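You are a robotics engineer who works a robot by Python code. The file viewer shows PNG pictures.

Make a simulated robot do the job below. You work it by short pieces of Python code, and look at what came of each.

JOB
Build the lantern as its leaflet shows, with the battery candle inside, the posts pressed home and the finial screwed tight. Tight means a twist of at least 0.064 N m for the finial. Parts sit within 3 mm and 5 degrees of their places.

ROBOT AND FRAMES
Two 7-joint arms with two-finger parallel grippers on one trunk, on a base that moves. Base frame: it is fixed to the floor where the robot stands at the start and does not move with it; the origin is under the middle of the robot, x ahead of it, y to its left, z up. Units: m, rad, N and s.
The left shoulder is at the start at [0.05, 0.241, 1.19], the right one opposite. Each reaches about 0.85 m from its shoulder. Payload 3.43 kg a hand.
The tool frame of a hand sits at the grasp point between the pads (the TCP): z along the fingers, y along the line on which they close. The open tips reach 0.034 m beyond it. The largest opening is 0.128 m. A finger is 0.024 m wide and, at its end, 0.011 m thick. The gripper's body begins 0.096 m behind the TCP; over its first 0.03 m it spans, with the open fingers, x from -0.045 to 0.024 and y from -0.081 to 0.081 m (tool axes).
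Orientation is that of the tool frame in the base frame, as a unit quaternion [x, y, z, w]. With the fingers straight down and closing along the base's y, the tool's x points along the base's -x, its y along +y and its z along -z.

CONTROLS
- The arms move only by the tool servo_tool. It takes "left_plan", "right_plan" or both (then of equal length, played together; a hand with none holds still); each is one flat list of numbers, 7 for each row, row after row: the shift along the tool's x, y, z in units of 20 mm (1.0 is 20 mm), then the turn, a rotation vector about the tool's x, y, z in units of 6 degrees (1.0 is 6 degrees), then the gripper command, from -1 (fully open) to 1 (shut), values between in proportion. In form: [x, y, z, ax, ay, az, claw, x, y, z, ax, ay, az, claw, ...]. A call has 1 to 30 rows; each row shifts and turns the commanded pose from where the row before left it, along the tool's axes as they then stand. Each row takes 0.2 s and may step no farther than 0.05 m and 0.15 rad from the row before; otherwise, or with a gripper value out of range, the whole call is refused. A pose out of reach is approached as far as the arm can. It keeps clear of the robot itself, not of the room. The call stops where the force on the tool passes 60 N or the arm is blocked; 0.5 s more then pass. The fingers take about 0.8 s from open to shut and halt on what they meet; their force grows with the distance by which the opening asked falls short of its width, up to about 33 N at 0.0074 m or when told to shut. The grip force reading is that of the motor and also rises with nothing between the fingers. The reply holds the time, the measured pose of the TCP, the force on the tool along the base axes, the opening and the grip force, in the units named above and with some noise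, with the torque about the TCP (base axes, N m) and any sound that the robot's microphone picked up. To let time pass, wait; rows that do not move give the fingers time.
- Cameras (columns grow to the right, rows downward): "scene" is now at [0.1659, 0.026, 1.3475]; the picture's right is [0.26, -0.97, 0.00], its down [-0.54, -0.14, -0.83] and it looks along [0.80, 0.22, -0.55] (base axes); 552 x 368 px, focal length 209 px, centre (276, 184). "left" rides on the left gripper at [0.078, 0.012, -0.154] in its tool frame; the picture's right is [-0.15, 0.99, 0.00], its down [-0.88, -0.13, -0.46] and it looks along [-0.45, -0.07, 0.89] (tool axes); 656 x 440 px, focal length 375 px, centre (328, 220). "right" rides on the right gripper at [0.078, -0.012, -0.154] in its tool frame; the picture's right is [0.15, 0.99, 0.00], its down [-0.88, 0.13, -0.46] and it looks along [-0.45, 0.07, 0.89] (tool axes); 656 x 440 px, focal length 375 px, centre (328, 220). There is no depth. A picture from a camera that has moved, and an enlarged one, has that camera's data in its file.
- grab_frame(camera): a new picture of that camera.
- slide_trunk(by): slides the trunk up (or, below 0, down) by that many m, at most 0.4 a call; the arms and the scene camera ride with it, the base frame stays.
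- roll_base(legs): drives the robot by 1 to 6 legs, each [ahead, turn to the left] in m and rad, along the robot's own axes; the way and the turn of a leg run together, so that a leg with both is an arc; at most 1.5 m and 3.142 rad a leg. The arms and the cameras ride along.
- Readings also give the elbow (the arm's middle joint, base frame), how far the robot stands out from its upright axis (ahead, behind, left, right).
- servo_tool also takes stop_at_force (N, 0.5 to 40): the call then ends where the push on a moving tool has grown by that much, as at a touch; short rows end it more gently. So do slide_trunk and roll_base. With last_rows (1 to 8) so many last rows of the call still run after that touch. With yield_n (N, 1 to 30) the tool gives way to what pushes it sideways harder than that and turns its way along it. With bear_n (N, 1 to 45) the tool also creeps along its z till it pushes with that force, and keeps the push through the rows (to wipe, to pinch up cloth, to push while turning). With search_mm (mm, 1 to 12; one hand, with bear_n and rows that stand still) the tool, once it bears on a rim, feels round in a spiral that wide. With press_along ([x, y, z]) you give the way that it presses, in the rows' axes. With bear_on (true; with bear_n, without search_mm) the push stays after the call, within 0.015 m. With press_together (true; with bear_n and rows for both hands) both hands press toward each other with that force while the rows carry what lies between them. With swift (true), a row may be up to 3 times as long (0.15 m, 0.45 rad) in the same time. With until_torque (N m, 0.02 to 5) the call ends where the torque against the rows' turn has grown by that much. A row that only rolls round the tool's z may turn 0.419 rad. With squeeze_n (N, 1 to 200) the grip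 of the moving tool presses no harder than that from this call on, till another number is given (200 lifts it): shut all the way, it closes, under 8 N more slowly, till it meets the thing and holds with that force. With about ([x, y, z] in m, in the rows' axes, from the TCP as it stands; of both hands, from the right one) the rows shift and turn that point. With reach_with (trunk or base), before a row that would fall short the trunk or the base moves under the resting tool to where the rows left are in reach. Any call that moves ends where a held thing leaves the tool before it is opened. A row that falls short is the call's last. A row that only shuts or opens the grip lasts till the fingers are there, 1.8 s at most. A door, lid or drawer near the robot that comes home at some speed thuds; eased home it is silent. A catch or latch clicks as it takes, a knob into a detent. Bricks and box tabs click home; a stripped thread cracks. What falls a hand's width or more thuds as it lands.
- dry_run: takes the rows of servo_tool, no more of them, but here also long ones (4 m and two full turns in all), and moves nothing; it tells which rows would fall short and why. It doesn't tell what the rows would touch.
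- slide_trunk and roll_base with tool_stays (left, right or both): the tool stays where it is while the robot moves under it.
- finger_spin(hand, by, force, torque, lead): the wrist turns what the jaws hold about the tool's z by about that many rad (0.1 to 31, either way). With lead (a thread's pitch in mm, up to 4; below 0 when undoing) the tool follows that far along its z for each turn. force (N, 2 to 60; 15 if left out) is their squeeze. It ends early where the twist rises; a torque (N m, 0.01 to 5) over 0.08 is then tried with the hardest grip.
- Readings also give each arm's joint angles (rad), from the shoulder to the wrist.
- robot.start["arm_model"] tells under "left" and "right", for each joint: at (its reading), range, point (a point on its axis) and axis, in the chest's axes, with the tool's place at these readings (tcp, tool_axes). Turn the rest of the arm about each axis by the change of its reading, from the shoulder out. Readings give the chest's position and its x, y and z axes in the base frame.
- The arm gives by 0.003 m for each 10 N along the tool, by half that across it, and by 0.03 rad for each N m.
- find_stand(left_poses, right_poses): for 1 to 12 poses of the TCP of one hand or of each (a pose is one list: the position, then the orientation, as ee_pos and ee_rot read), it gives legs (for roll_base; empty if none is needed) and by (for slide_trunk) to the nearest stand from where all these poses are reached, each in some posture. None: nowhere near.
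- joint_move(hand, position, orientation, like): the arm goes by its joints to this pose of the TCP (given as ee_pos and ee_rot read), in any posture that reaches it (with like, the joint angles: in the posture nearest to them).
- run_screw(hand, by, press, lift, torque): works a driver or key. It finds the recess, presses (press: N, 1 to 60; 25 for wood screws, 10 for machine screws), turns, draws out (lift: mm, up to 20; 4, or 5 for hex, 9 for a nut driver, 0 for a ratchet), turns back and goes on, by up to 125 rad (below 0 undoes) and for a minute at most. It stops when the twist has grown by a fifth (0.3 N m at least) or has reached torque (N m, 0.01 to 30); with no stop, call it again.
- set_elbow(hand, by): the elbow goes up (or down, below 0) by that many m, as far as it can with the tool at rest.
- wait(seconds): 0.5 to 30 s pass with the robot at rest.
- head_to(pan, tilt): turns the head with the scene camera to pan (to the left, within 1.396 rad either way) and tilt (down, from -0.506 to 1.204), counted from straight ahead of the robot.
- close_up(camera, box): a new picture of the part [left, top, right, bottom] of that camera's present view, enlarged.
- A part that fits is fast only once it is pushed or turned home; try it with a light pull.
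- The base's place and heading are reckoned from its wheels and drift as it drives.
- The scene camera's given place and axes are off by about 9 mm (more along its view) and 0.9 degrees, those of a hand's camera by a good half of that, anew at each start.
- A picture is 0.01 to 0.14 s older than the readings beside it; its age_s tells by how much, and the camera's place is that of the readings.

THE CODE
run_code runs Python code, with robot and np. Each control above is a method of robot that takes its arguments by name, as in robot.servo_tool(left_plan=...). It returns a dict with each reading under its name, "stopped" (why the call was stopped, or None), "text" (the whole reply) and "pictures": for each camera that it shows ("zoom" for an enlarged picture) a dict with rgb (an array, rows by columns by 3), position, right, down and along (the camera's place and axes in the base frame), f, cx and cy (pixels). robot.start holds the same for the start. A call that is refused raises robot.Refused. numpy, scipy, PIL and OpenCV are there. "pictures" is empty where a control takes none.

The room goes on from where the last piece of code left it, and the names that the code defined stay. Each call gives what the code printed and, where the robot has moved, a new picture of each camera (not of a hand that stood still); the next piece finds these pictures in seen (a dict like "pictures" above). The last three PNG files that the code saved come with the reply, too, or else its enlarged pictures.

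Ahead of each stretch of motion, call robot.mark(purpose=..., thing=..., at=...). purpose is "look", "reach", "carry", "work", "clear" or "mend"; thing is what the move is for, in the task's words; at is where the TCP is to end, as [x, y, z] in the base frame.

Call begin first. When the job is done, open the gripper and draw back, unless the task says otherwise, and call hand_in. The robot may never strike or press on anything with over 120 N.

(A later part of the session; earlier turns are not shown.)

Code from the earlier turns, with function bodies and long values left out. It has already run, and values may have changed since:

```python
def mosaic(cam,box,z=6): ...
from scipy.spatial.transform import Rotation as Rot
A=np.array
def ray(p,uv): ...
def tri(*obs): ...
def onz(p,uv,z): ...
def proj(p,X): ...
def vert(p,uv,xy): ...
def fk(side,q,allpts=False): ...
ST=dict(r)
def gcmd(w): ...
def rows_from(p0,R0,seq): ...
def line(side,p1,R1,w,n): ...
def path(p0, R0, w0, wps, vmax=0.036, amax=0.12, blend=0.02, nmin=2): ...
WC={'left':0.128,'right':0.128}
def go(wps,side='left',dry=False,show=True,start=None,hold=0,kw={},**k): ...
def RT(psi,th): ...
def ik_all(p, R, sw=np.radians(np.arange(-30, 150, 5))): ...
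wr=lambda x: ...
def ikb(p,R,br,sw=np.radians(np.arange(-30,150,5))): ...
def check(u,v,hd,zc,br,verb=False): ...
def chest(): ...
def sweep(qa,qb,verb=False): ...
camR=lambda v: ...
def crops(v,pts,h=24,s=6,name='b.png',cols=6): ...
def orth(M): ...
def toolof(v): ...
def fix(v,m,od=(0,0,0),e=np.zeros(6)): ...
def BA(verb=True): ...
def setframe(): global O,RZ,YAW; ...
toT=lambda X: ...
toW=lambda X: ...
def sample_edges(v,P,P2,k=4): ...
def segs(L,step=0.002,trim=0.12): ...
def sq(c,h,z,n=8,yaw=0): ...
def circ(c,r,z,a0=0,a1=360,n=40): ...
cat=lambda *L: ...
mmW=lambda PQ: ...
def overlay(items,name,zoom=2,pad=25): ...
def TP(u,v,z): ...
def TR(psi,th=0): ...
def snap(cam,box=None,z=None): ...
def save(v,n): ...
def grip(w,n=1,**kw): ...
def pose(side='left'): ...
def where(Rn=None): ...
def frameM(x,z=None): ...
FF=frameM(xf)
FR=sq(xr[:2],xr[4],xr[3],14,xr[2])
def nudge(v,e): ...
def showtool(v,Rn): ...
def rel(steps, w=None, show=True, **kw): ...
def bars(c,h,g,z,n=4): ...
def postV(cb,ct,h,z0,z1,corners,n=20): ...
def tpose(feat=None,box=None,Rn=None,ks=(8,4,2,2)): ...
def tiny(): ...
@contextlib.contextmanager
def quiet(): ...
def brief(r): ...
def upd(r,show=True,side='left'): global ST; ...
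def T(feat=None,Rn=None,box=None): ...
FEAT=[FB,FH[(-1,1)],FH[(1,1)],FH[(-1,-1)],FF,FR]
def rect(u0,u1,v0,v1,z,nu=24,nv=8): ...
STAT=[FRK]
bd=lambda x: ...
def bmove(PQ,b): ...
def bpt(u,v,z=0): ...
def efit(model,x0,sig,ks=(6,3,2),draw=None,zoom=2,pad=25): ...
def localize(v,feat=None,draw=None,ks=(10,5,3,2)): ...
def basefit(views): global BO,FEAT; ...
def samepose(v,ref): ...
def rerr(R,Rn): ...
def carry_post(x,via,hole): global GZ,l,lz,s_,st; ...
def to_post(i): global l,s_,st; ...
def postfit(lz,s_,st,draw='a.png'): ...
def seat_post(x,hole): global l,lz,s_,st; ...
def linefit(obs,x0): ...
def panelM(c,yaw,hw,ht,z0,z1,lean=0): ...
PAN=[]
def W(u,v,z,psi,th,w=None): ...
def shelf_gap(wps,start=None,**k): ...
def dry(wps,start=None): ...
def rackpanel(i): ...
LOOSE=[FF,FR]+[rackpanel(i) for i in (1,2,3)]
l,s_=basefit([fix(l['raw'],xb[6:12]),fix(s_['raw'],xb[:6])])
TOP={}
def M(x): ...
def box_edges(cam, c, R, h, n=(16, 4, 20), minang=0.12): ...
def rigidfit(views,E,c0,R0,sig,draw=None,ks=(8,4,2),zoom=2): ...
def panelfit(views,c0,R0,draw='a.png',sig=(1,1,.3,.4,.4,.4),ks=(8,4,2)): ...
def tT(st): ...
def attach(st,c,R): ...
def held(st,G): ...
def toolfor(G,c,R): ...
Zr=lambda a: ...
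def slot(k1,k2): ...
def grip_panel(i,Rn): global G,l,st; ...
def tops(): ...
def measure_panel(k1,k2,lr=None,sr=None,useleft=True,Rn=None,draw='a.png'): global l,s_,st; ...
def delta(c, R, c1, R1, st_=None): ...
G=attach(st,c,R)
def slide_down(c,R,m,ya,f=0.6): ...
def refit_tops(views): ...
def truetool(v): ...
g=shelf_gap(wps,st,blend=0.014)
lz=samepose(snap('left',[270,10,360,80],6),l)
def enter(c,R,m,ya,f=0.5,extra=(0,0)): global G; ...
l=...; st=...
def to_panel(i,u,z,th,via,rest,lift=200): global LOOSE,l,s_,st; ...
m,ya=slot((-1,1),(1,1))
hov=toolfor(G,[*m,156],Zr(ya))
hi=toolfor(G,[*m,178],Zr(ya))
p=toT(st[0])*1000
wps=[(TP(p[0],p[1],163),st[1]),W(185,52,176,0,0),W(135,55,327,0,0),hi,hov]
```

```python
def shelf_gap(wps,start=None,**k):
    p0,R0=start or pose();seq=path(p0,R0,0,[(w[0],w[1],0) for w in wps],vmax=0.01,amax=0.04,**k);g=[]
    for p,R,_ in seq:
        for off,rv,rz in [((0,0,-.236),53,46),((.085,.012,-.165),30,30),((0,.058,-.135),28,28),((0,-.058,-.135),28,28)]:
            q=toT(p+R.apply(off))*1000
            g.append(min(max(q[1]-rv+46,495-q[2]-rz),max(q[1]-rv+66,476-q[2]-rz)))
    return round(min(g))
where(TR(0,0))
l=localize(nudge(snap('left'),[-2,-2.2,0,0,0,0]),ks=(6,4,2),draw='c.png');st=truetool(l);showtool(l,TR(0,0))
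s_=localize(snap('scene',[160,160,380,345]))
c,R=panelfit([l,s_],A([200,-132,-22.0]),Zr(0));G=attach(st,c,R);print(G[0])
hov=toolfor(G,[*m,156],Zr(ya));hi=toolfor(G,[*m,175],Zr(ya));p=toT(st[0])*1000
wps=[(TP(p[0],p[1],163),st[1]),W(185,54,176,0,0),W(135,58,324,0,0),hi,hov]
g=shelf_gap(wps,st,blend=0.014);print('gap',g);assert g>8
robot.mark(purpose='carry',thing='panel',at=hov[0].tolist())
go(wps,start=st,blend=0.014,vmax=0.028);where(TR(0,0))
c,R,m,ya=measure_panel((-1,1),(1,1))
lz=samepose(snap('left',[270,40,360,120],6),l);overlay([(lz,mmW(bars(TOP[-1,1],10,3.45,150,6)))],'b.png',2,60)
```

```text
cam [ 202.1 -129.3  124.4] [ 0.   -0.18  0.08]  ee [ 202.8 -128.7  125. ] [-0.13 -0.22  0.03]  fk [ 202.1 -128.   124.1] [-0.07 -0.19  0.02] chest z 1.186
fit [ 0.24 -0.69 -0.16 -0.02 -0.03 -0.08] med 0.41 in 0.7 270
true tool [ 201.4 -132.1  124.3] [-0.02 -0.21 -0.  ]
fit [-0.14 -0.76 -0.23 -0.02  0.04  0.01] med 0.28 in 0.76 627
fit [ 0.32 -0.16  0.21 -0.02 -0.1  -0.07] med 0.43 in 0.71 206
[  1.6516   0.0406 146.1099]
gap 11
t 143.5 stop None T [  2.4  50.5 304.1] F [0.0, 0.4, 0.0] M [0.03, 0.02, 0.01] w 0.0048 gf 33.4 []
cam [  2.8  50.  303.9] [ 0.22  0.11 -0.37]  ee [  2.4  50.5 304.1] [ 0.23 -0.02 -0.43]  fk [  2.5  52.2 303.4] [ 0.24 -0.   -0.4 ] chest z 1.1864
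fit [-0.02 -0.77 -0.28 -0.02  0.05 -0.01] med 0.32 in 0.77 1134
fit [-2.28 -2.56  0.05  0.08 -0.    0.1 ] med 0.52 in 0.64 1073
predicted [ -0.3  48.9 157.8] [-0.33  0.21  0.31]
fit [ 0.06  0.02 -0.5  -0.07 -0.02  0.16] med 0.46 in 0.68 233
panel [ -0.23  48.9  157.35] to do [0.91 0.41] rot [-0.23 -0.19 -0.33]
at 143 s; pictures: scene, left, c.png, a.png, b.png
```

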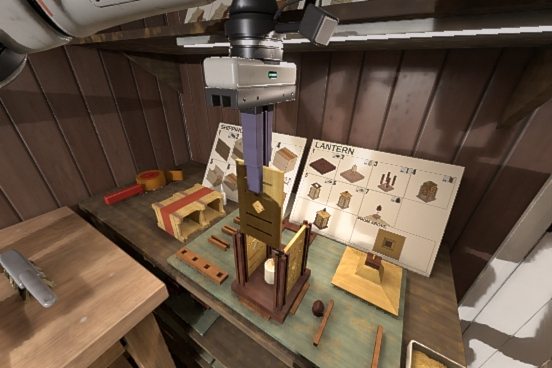

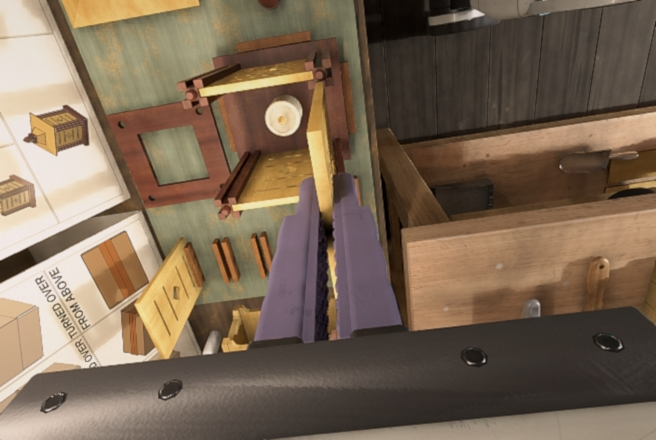

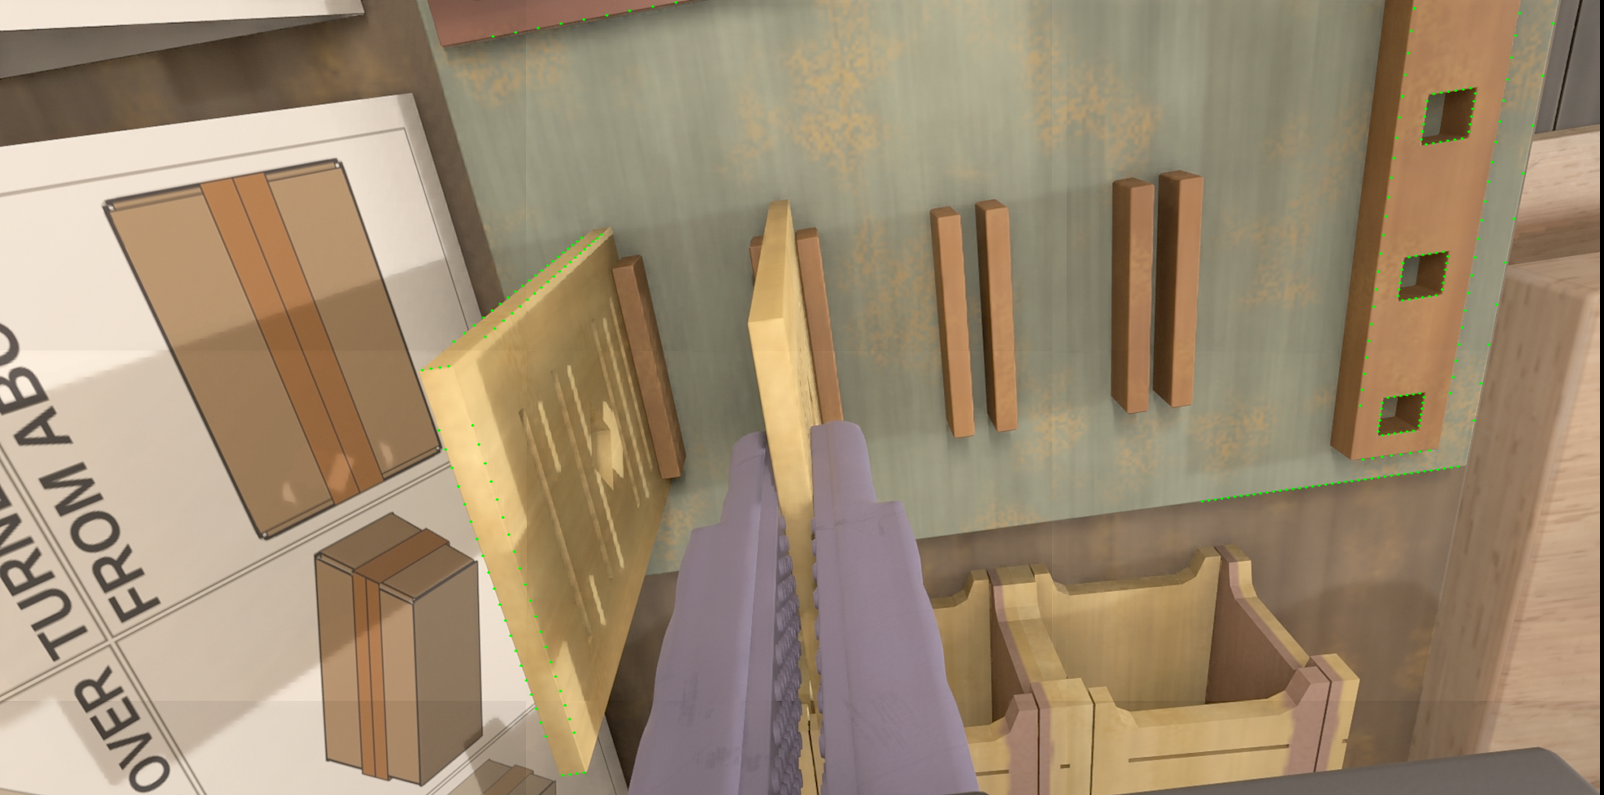

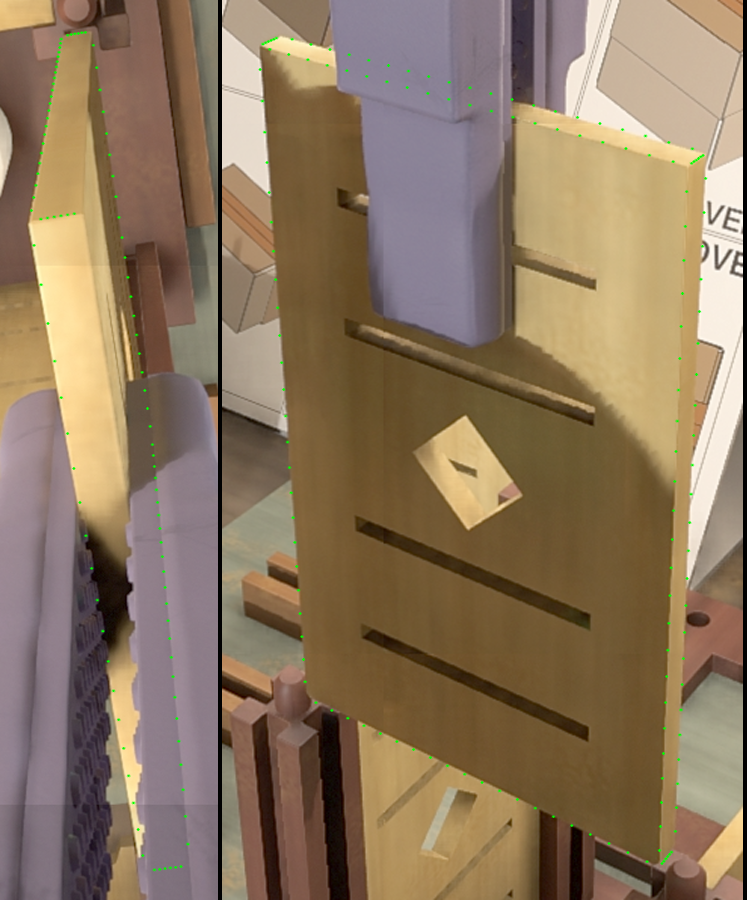

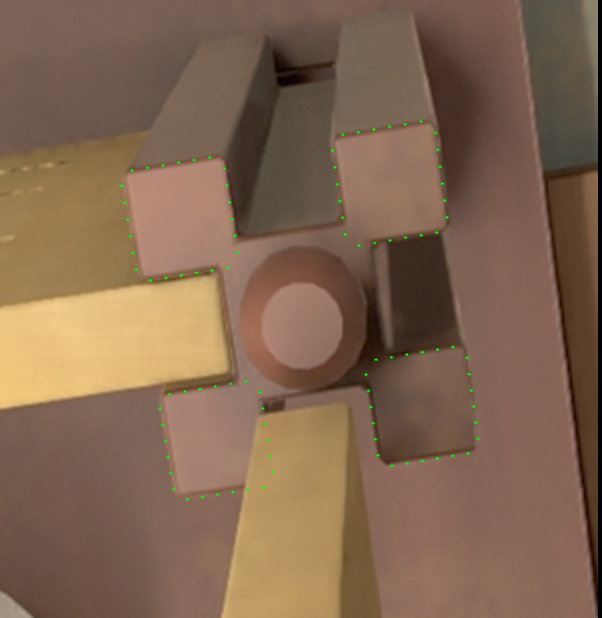

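```python
l_front=l
r=enter(c,R,m,ya,extra=(-0.35,0))
c,R,m,ya=measure_panel((-1,1),(1,1))
if not r['stopped'] and c[2]<143:
    r=slide_down(c,R,m,ya)
    with quiet(): l=localize(nudge(snap('left'),[-2,-2.4,0,0,0,0]),FEAT+tops());st=truetool(l)
    print(held(st,G)[0]);save(snap('scene',[215,170,335,335]),'b.png')
```

```text
[ 0.3171  0.7047 -0.9958 -0.1173 -0.0942 -0.332 ]
t 145.2 stop None T [  3.5  51.7 286.1] F [-0.4, 0.0, -1.4] M [0.02, 0.01, 0.0] w 0.0048 gf 32.9 []
fit [-0.01 -0.79 -0.27 -0.01  0.05 -0.01] med 0.35 in 0.76 1129
fit [-0.85 -2.07  0.28  0.05 -0.    0.07] med 0.54 in 0.63 1105
predicted [  0.6  49.6 140.2] [-0.31  0.16  0.26]
fit [ 0.06 -0.03  0.05 -0.01 -0.03  0.01] med 0.4 in 0.77 228
panel [  0.71  49.62 140.27] to do [-0.03 -0.31] rot [-0.25 -0.13 -0.21]
t 152.2 stop stopped in row 29 (left hand): the force on the tool changed by as much as was asked; the commanded pose now lies on the row's line, as far along as the tool got T [  2.9  51.8 146.4] F [-2.5, 2.6, 0.2] M [0.07, 0.06, 0.11] w 0.0048 gf 32.8 []
bottom about 0.5671835963545675
[ 0.6244 49.6002  0.3109]
at 152 s; pictures: scene, left, a.png, b.png
```

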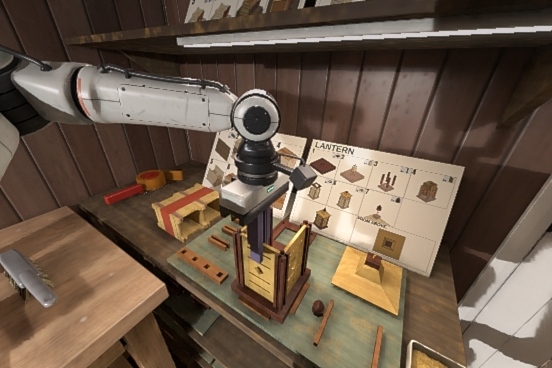

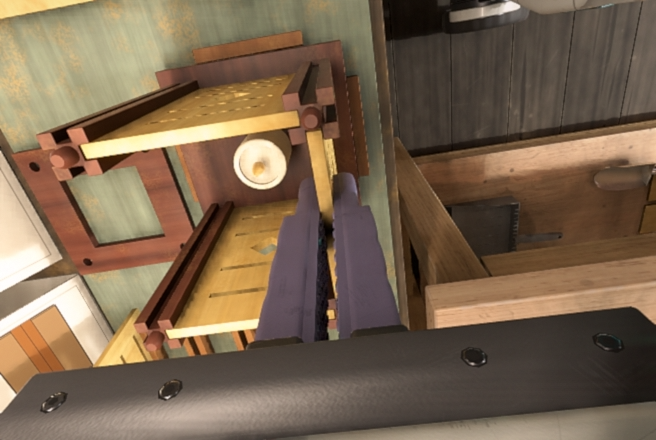

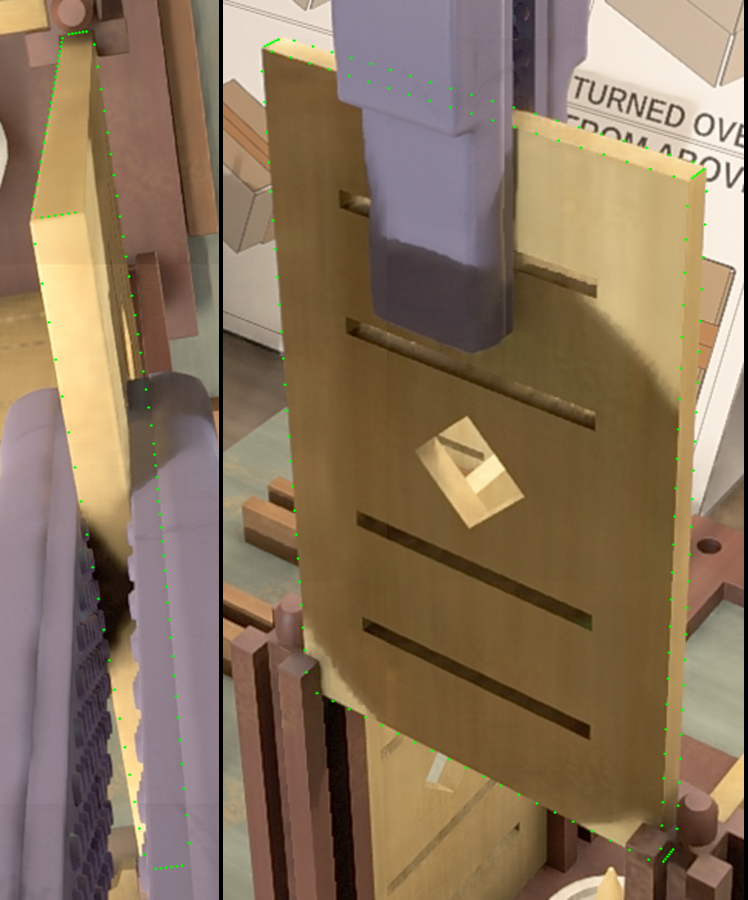

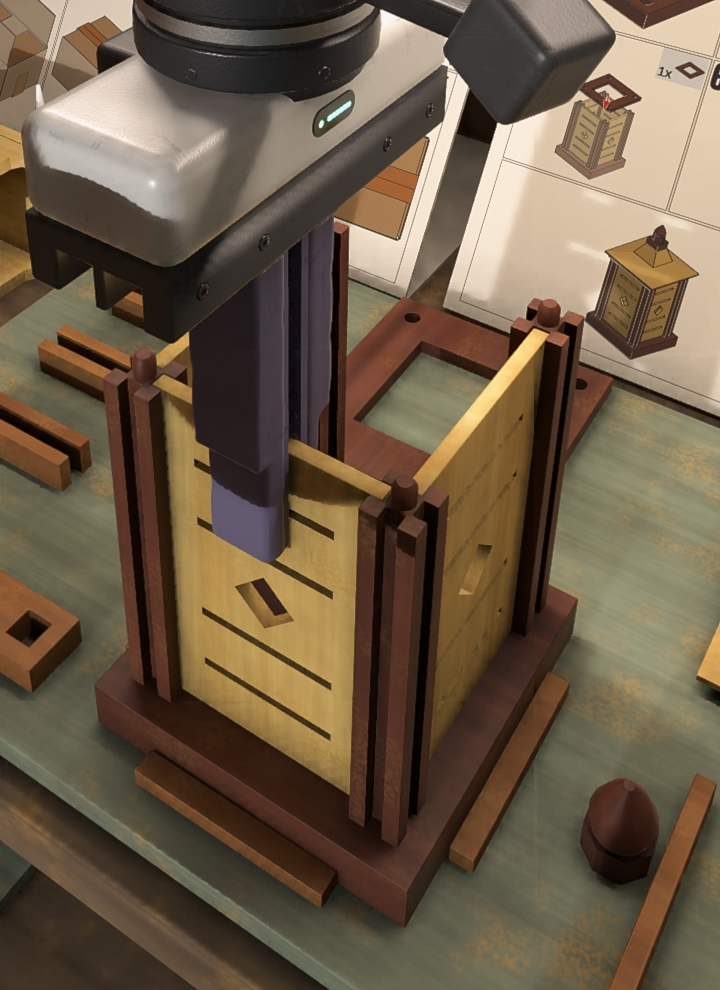

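```python
def simulate(wps,start,q=None,verb=4,**k):
    pc,Rc=chest();q=A(q if q is not None else ST['left_joint angles']);seq=path(start[0],start[1],0,[(w[0],w[1],0) for w in wps],vmax=0.02,amax=0.08,**k)
    for n,(p,R,_) in enumerate(seq):
        pl,Rl=Rc.inv().apply(p-pc),Rc.inv()*R
        for it in range(6):
            T_,Rm,pts,ax=fk('left',q,True);J=np.r_[np.cross(ax,T_-pts).T,ax.T]
            q=q+np.linalg.pinv(J)@np.r_[pl-T_,(Rl*Rot.from_matrix(Rm).inv()).as_rotvec()]*(0.5 if it<3 else 1)
        if n%verb==0 or n==len(seq)-1: print(n,np.round(q,2),'elbow',np.round(toT(pc+Rc.apply(pts[3]))*1000),'wrist',np.round(toT(pc+Rc.apply(pts[5]))*1000))
    return q
via=[W(90,20,225,0,35),W(170,-150,215,0,62)]
qq=simulate([W(0,50,203,0,0)]+via+[W(199,-188,177,0,64),W(199,-188,129,0,64)],st)
back=[W(199,-188,232,0,64),W(160,-110,280,-90,64),W(135,-60,322,-140,64),W(1,-51,321,-180,64),W(1,-51,151,-180,64)]
simulate(back,W(199,-188,129,0,64),qq,verb=6)
dry([W(0,50,203,0,0)]+via+[W(199,-188,177,0,64),W(199,-188,129,0,64)]+back);tiny()
```

```text
0 [ 2.3   0.86 -2.08  1.97  2.02 -1.47  2.5 ] elbow [232. 240. 411.] wrist [  1.  49. 389.]
4 [ 2.38  0.79 -2.05  1.87  2.07 -1.63  2.48] elbow [218. 243. 435.] wrist [ -8.  45. 441.]
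8 [ 2.41  0.67 -2.13  1.82  1.93 -1.78  2.45] elbow [190. 230. 455.] wrist [-34.  30. 434.]
12 [ 2.37  0.55 -2.24  1.71  1.76 -1.85  2.38] elbow [159. 208. 461.] wrist [-47.  -5. 407.]
16 [ 2.24  0.39 -2.33  1.42  1.59 -1.84  2.23] elbow [117. 167. 443.] wrist [-46. -75. 371.]
20 [ 2.05  0.23 -2.44  1.03  1.44 -1.78  2.04] elbow [ 70. 126. 401.] wrist [ -39. -145.  328.]
24 [ 1.82  0.14 -2.49  0.66  1.38 -1.66  1.92] elbow [ 45. 100. 334.] wrist [ -13. -188.  268.]
27 [ 1.75  0.13 -2.49  0.64  1.37 -1.63  1.97] elbow [ 43.  96. 314.] wrist [ -13. -188.  232.]
0 [ 1.76  0.14 -2.49  0.65  1.37 -1.64  1.96] elbow [ 43.  97. 318.] wrist [ -13. -188.  239.]
6 [ 2.    0.19 -2.48  0.82  1.37 -1.68  1.86] elbow [ 60. 118. 387.] wrist [ -14. -170.  338.]
12 [ 2.34  0.48 -2.51  1.57  1.16 -1.43  1.95] elbow [145. 193. 457.] wrist [  4. -51. 352.]
18 [ 2.61  0.83 -2.6   1.96  0.91 -1.1   1.71] elbow [231. 285. 452.] wrist [ 67.  47. 367.]
24 [ 2.92  1.18 -2.77  2.04  1.06 -0.7   1.06] elbow [290. 365. 391.] wrist [151.  99. 382.]
30 [ 3.07  1.42 -2.76  1.87  1.94 -0.7  -0.14] elbow [310. 388. 327.] wrist [235. 108. 404.]
36 [ 2.78  1.31 -2.53  1.54  2.66 -1.04 -0.95] elbow [303. 363. 352.] wrist [295.  71. 425.]
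42 [ 2.41  1.03 -2.35  1.34  3.04 -1.32 -1.36] elbow [266. 284. 394.] wrist [246. -14. 425.]
48 [ 2.2   0.95 -2.31  1.33  3.09 -1.35 -1.58] elbow [253. 246. 376.] wrist [213. -51. 351.]
54 [ 2.01  0.97 -2.33  1.36  3.09 -1.24 -1.77] elbow [257. 233. 342.] wrist [213. -51. 254.]
shelf gap 5 every row is in reach
at 152 s; pictures: scene, z.png
```

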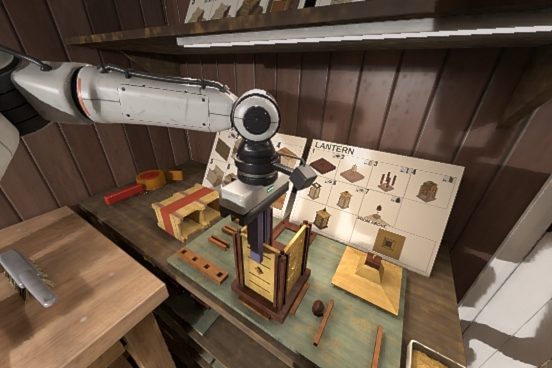

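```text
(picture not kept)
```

```python
to_panel(3,199,129,64,via,(),lift=203)
print(ST['left_joint angles'],toT(ST['left_elbow']))
lr=snap('left',z=2);sr=snap('scene',[160,110,380,345]);save(lr,'a.png');save(sr,'b.png')
```

```text
gap 20
t 152.9 stop None T [  2.8  51.6 146.5] F [0.2, -0.2, -0.2] M [-0.02, -0.03, -0.01] w 0.0236 gf 0.1 ['left_mean force: [-0.39, 0.94, 0.18]']
t 157.3 stop None T [ 201.1 -185.9  127.7] F [0.3, 0.7, 0.2] M [-0.01, 0.02, -0.01] w 0.0236 gf 0.0 []
cam [ 200.1 -186.3  129. ] [-0.15  0.14 -0.02]  ee [ 201.1 -185.9  127.7] [-0.18  0.23 -0.09]  fk [ 199.6 -185.7  129.2] [-0.16  0.08 -0.07] chest z 1.1875
[1.703, 0.209, -2.227, 0.681, 1.115, -1.721, 1.958] [0.0622 0.0978 0.3008]
at 157 s; pictures: scene, left, a.png, b.png
```

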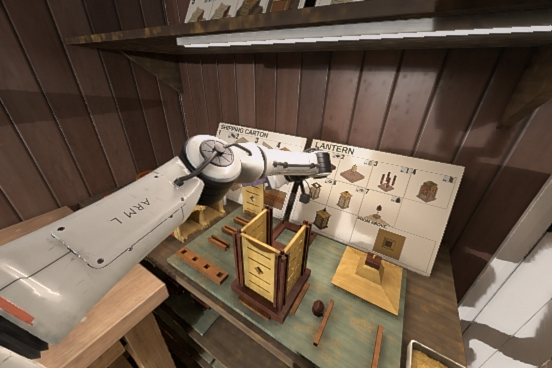

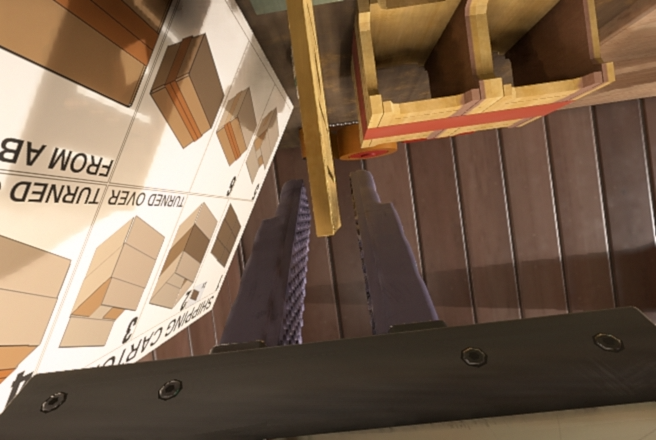

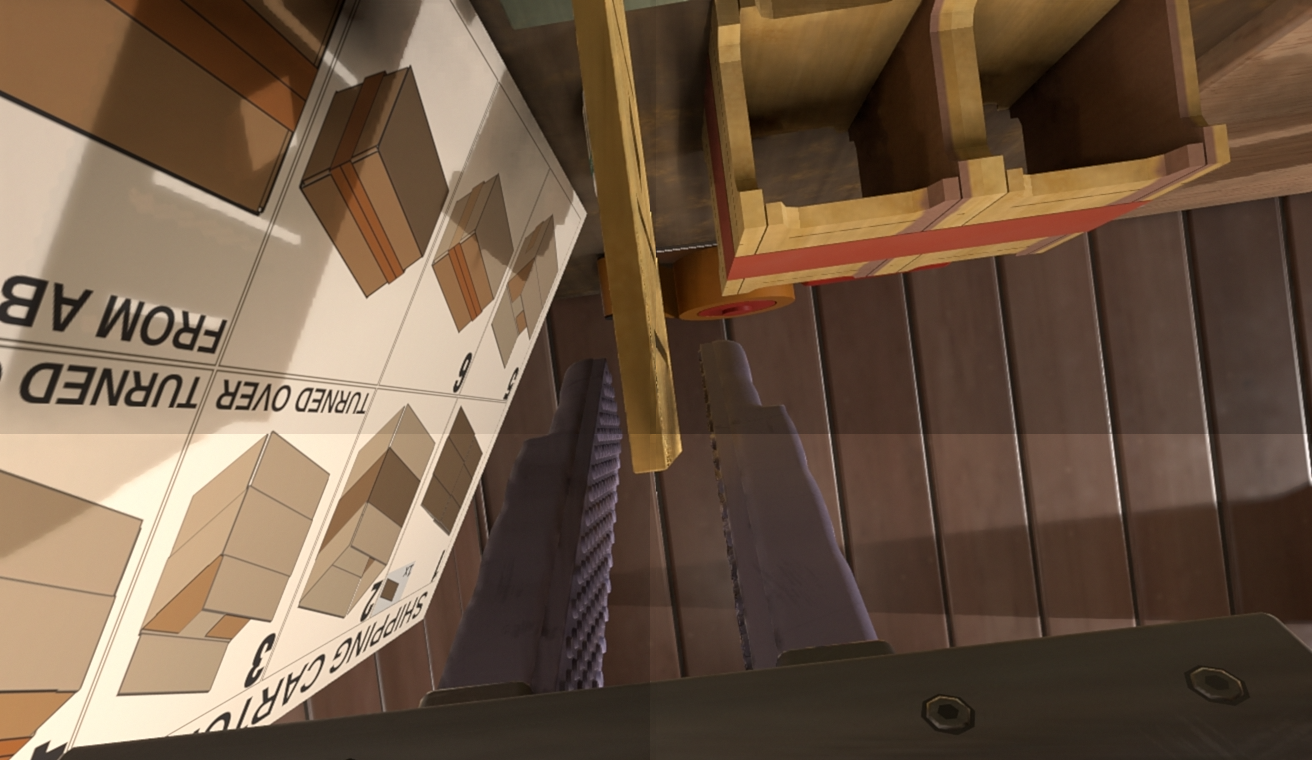

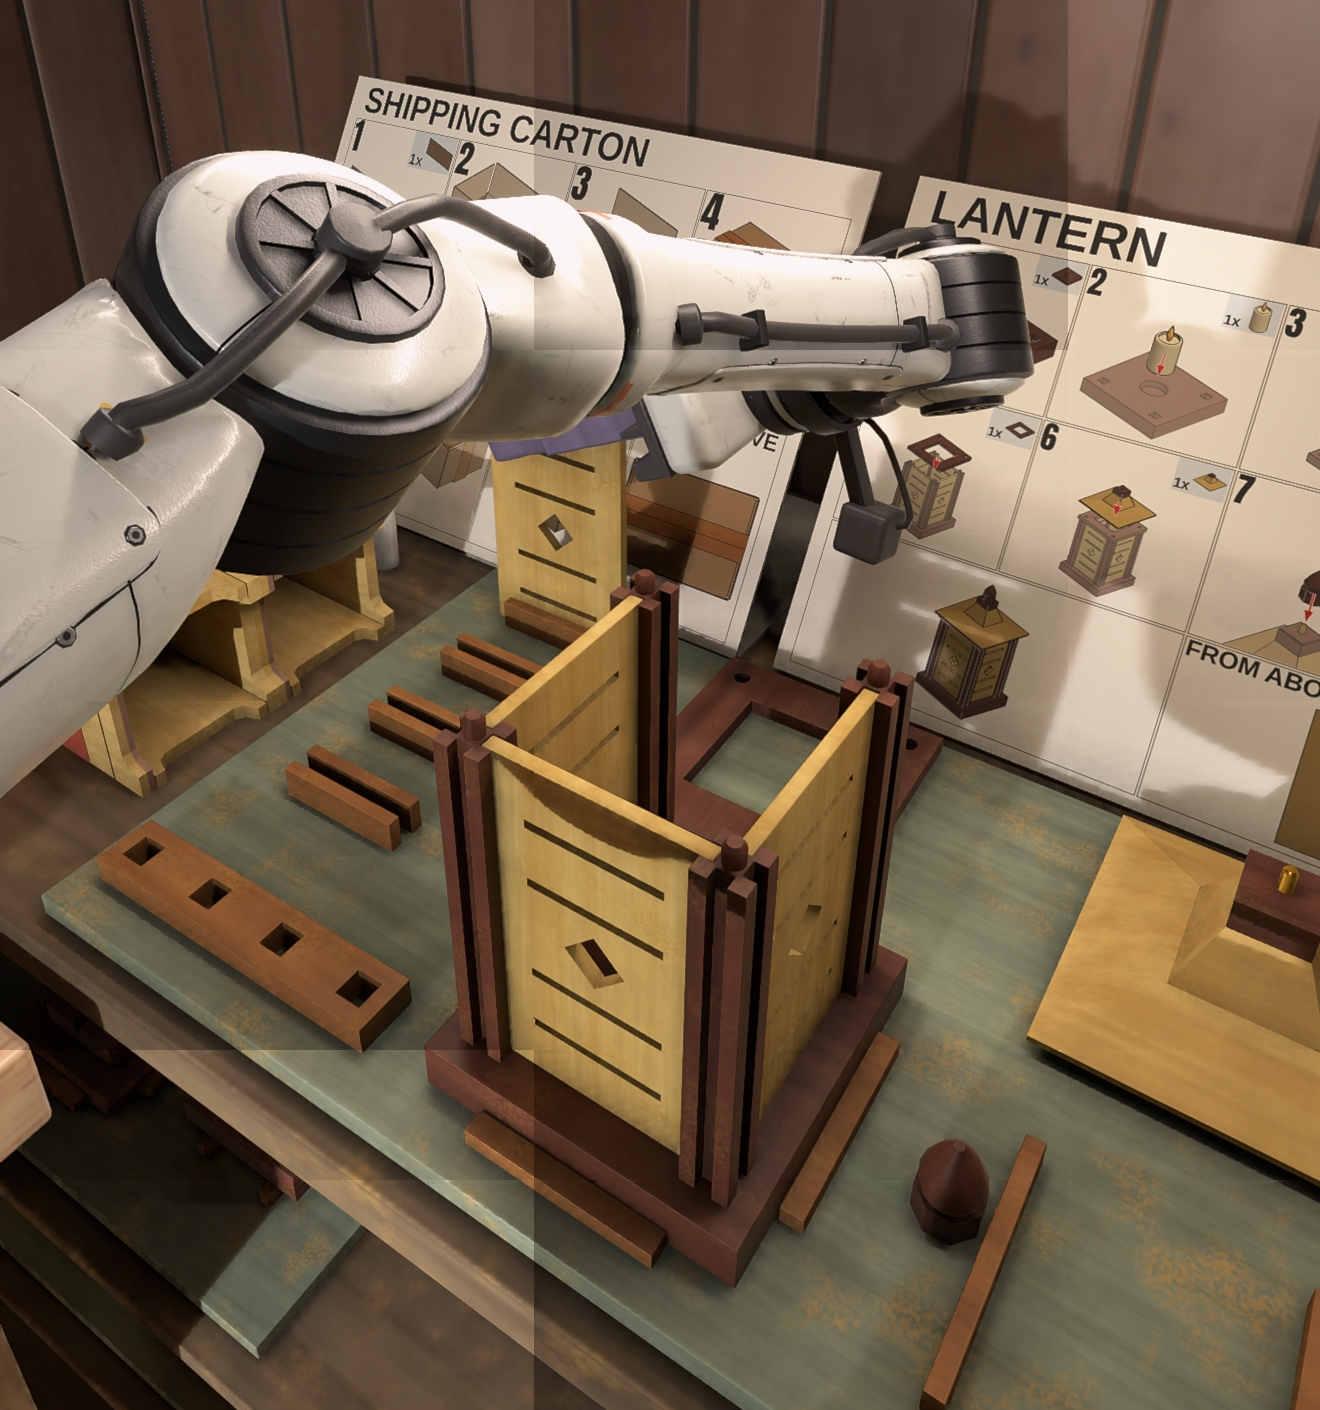

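```python
def est():
    p,R=pose();return p+RZ.apply([-0.0012,-0.0022,0]),R
s_=basefit([sr])[0];refit_tops([s_])
l=localize(nudge(snap('left'),[-1,-2.2,0,0,0,0]),[rackpanel(3)]*3+STAT);showtool(l,TR(0,64));print(toT(est()[0]))
dv=-188-toT(truetool(l)[0])[1]*1000;assert abs(dv)<3
rel([(0,dv,0.5),(0,0,0)],w=[0.016,0]);assert 0.002<ST['left_gripper_width']<0.008
l=localize(nudge(snap('left'),[-1,-2.2,0,0,0,0]),[rackpanel(3)]*3+STAT);showtool(l,TR(0,64));l_grip=l
st=est();print(toT(st[0]));G=attach(st,A([199.9,-188,-22.0]),Zr(0));print(G[0])
m,ya=slot((1,-1),(-1,-1));print(m,ya)
hov=toolfor(G,[*m,159.5],Zr(ya));hi=toolfor(G,[*m,168],Zr(ya));p=toT(st[0])*1000
wps=[(TP(p[0],p[1],232),st[1]),W(160,-110,280,-90,64),W(140,-60,319,-140,64),hi,hov]
g=shelf_gap(wps,st,blend=0.008);print('gap',g);assert g>=6
robot.mark(purpose='carry',thing='panel',at=hov[0].tolist())
go(wps,start=st,blend=0.008,vmax=0.028,amax=0.13);where(TR(180,64))
print(ST['left_joint angles'],toT(ST['left_elbow']))
sr=snap('scene',[160,110,380,345]);save(sr,'b.png')
```

```text
fit [ 0.29 -0.52 -0.43] med 0.11 in 0.84 77
(-1, -1) [-50.37 -50.27] [0.14 0.02]; (-1, 1) [-49.44  49.84] [0.02 0.08]; (1, -1) [ 49.86 -51.25] [-0.03  0.06]; (1, 1) [50.91 48.92] [0.09 0.04]; 
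fit [-0.54  0.08 -0.93  0.    0.04 -0.02] med 0.95 in 0.41 117
true tool [ 198.9 -188.2  129.2] [-0.15  0.18 -0.04]
[ 0.1994 -0.1883  0.1283]
t 158.3 stop None T [ 200.4 -186.4  128.7] F [0.7, 1.0, -0.6] M [-0.03, 0.0, -0.02] w 0.005 gf 32.7 []
fit [-0.86 -0.73  1.24 -0.   -0.02 -0.01] med 0.63 in 0.59 96
true tool [ 198. -188.  132.] [-0.18  0.21 -0.05]
[ 0.1988 -0.188   0.1291]
[135.0293   0.4642  67.7186]
[ -0.2577 -50.7625] 179.43929227157244
gap 7
t 165.4 stop None T [  1.7 -48.6 310.6] F [0.3, 0.3, -0.4] M [0.02, 0.02, -0.04] w 0.005 gf 33.8 []
cam [  1.2 -47.7 310.9] [ 0.1  -0.52 -0.46]  ee [  1.7 -48.6 310.6] [-0.02 -0.44 -0.39]  fk [  0.9 -49.  311.8] [ 0.03 -0.41 -0.38] chest z 1.1873
[1.904, 1.0, -1.62, 1.255, 2.737, -1.497, -1.222] [0.2601 0.2333 0.3345]
at 165 s; pictures: scene, left, b.png
```

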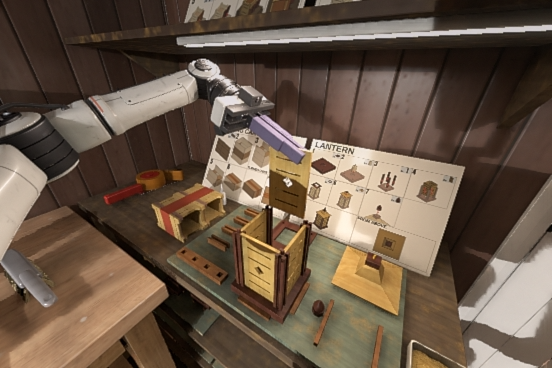

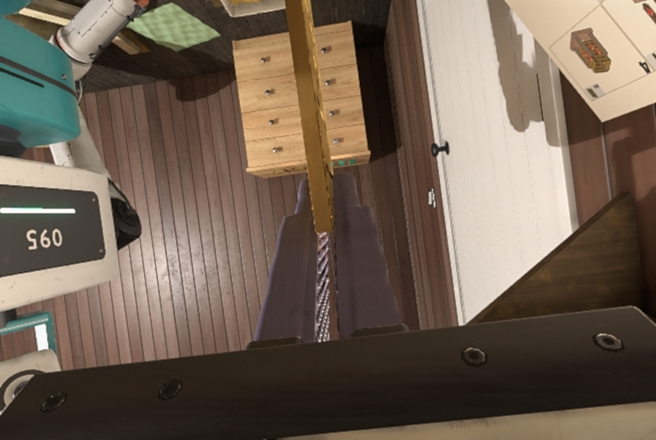

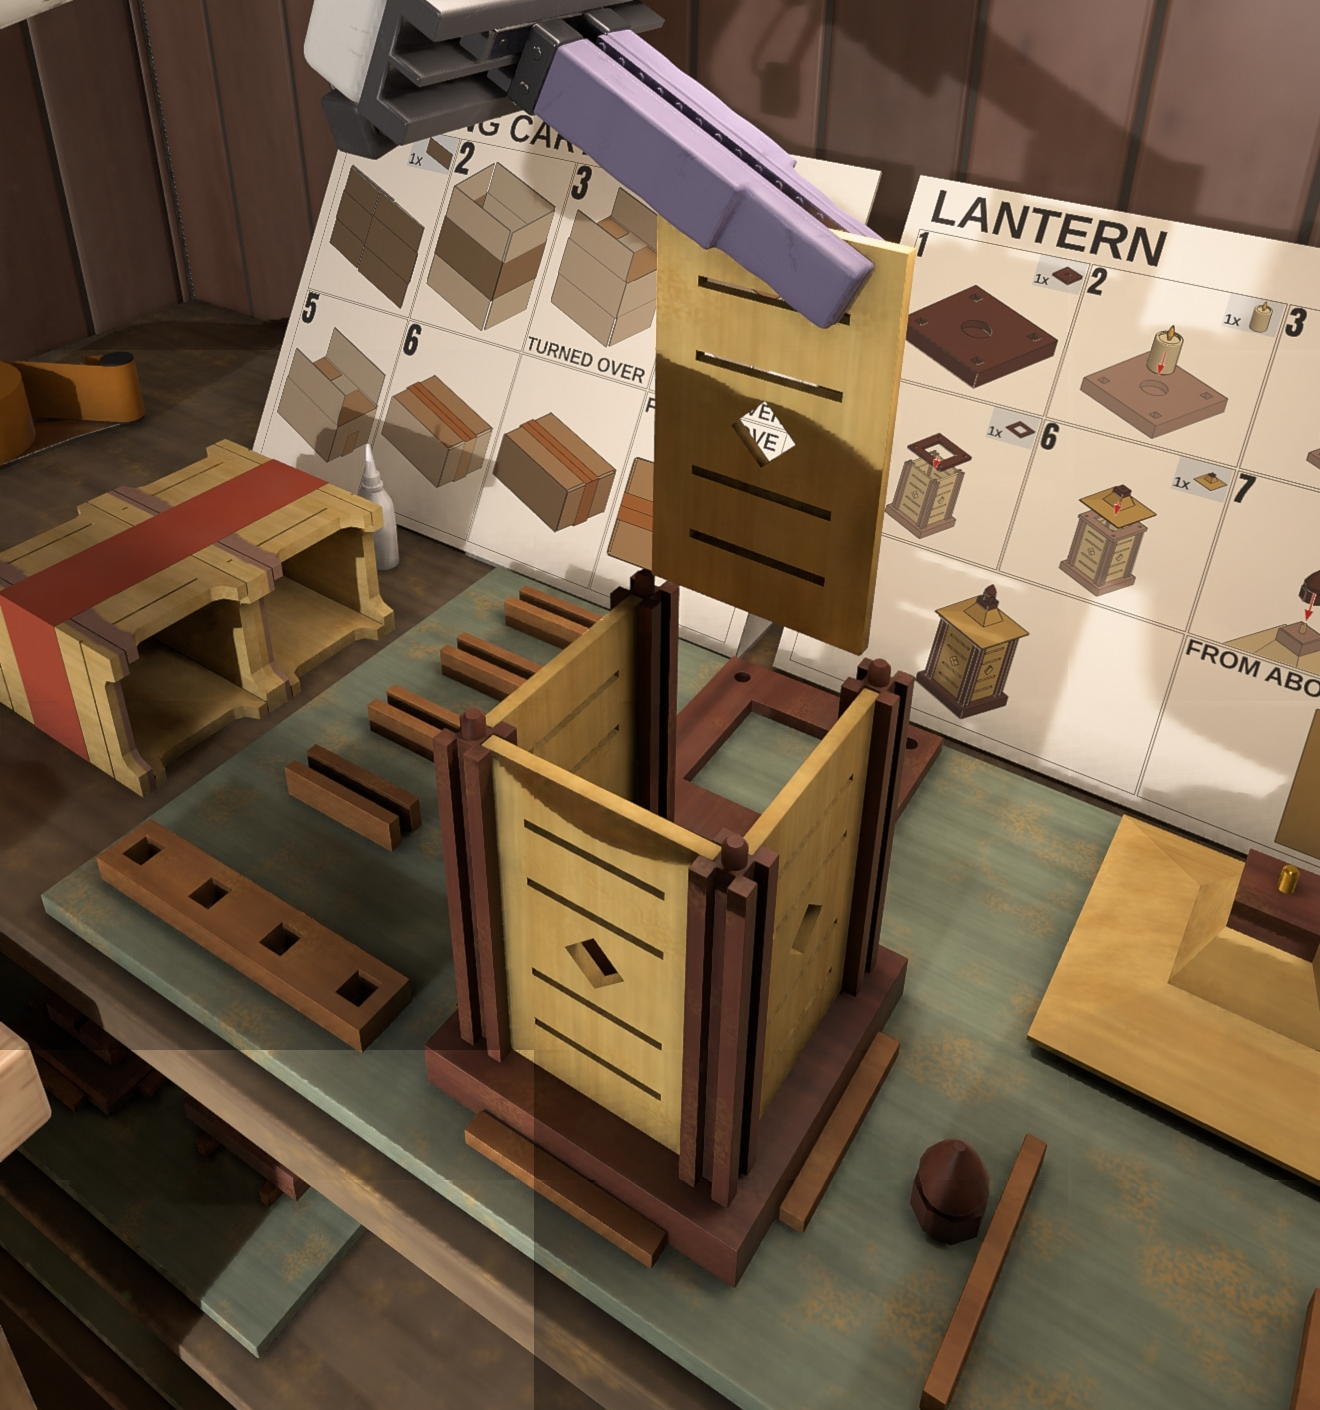

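```python
def measure_rear(sr=None,zfix=None):
    global s_,st
    s_=localize(sr or snap('scene',[160,110,380,345]),FEAT+tops()*3);st=est()
    c0,R0=held(st,G);print('predicted',np.round(c0,1),np.round(np.degrees((R0*Zr(180)).as_rotvec()),2))
    if zfix: c0[2]=zfix
    c,R=panelfit([s_],c0,R0,sig=(.35,.2,.2 if not zfix else 0.01,.06,.1,.06),ks=(8,4,2))
    m,ya=slot((1,-1),(-1,-1));print('panel',np.round(c,2),'to do',np.round(m-c[:2],2),'rot',np.round(np.degrees((Zr(ya)*R.inv()).as_rotvec()),2))
    e=segs([((-44.4,s*3,0),(44.4,s*3,0)) for s in(-1,)]+[((a*44.4,b*3,0),(a*44.4,b*3,15)) for a,b in((-1,-1),(1,-1),(1,1))],20,0)
    overlay([(s_,mmW(cat((R.apply(e[0])+c,)*2,bars(TOP[1,-1],10,3.45,150,6),bars(TOP[-1,-1],10,3.45,150,6))))],'b.png',4)
    return c,R,m,ya
c,R,m,ya=measure_rear(sr)
```

```text
fit [-0.02 -0.53 -0.1  -0.02  0.06 -0.  ] med 0.4 in 0.75 1647
predicted [ -0.2 -50.7 159.7] [-0.12 -0.25 -0.44]
fit [ 0.65 -0.28  0.19 -0.   -0.25 -0.02] med 0.45 in 0.7 127
panel [  0.48 -51.01 159.89] to do [-0.73  0.25] rot [ 0.12  0.5  -0.11]
at 165 s; pictures: a.png, b.png
```

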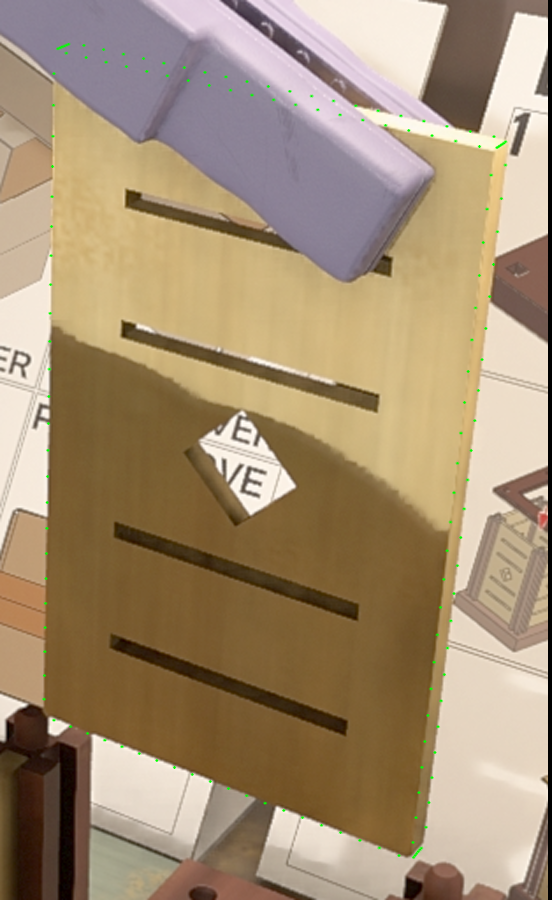

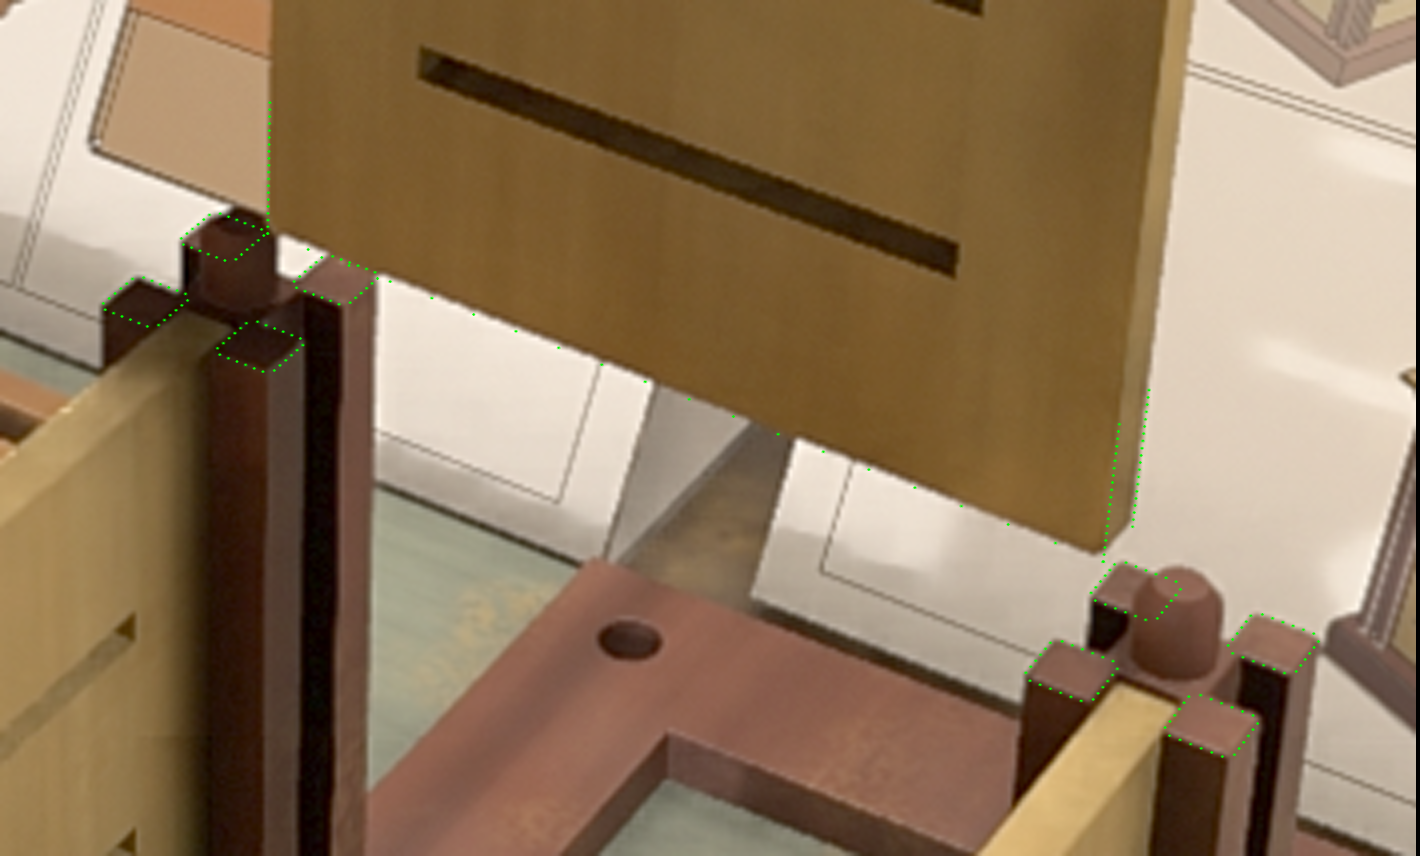

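```python
G=attach(st,c,R)
robot.mark(purpose='carry',thing='panel',at=toolfor(G,[*m,0],Zr(ya))[0].tolist())
d=delta(c,R,[*m,c[2]-2],Rot.from_rotvec((Zr(ya)*R.inv()).as_rotvec()*0.7)*R)
r=rel([d,(0,0,-3),(0,0,-2.4)],stop_at_force=3)
c,R,m,ya=measure_rear()
d=m-c[:2]
if not r['stopped'] and np.abs(d).max()<1.5:
    r=rel([(d[0],d[1],-0.5),(0,0,-1),(0,0,-1.2),(0,0,-1.5),(0,0,-2),(0,0,-3),(0,0,-3.5)],stop_at_force=3)
    c,R,m,ya=measure_rear()
```

```text
t 166.4 stop None T [  1.4 -48.7 303.2] F [0.4, 0.0, -0.7] M [0.05, -0.01, 0.01] w 0.005 gf 32.7 []
fit [-0.11 -0.57 -0.15 -0.02  0.05 -0.  ] med 0.39 in 0.74 1602
predicted [ -1.2 -50.3 152.9] [ 0.32 -0.19 -0.45]
fit [ 1.28  0.07 -0.11 -0.03 -0.11 -0.01] med 0.28 in 0.85 125
panel [  0.13 -50.22 152.8 ] to do [-0.38 -0.55] rot [-0.29  0.3  -0.11]
t 168.2 stop None T [  0.6 -48.8 290.6] F [0.1, -0.1, -1.7] M [-0.04, 0.0, 0.0] w 0.005 gf 32.7 []
fit [-0.12 -0.51 -0.13 -0.02  0.05 -0.  ] med 0.41 in 0.74 1576
predicted [ -1.2 -49.7 140.1] [ 0.32 -0.29 -0.51]
fit [ 0.17  0.1  -0.39 -0.04 -0.11 -0.03] med 0.38 in 0.71 116
panel [ -1.05 -49.6  139.71] to do [ 0.79 -1.17] rot [-0.28  0.4  -0.02]
at 168 s; pictures: scene, left, a.png, b.png
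```

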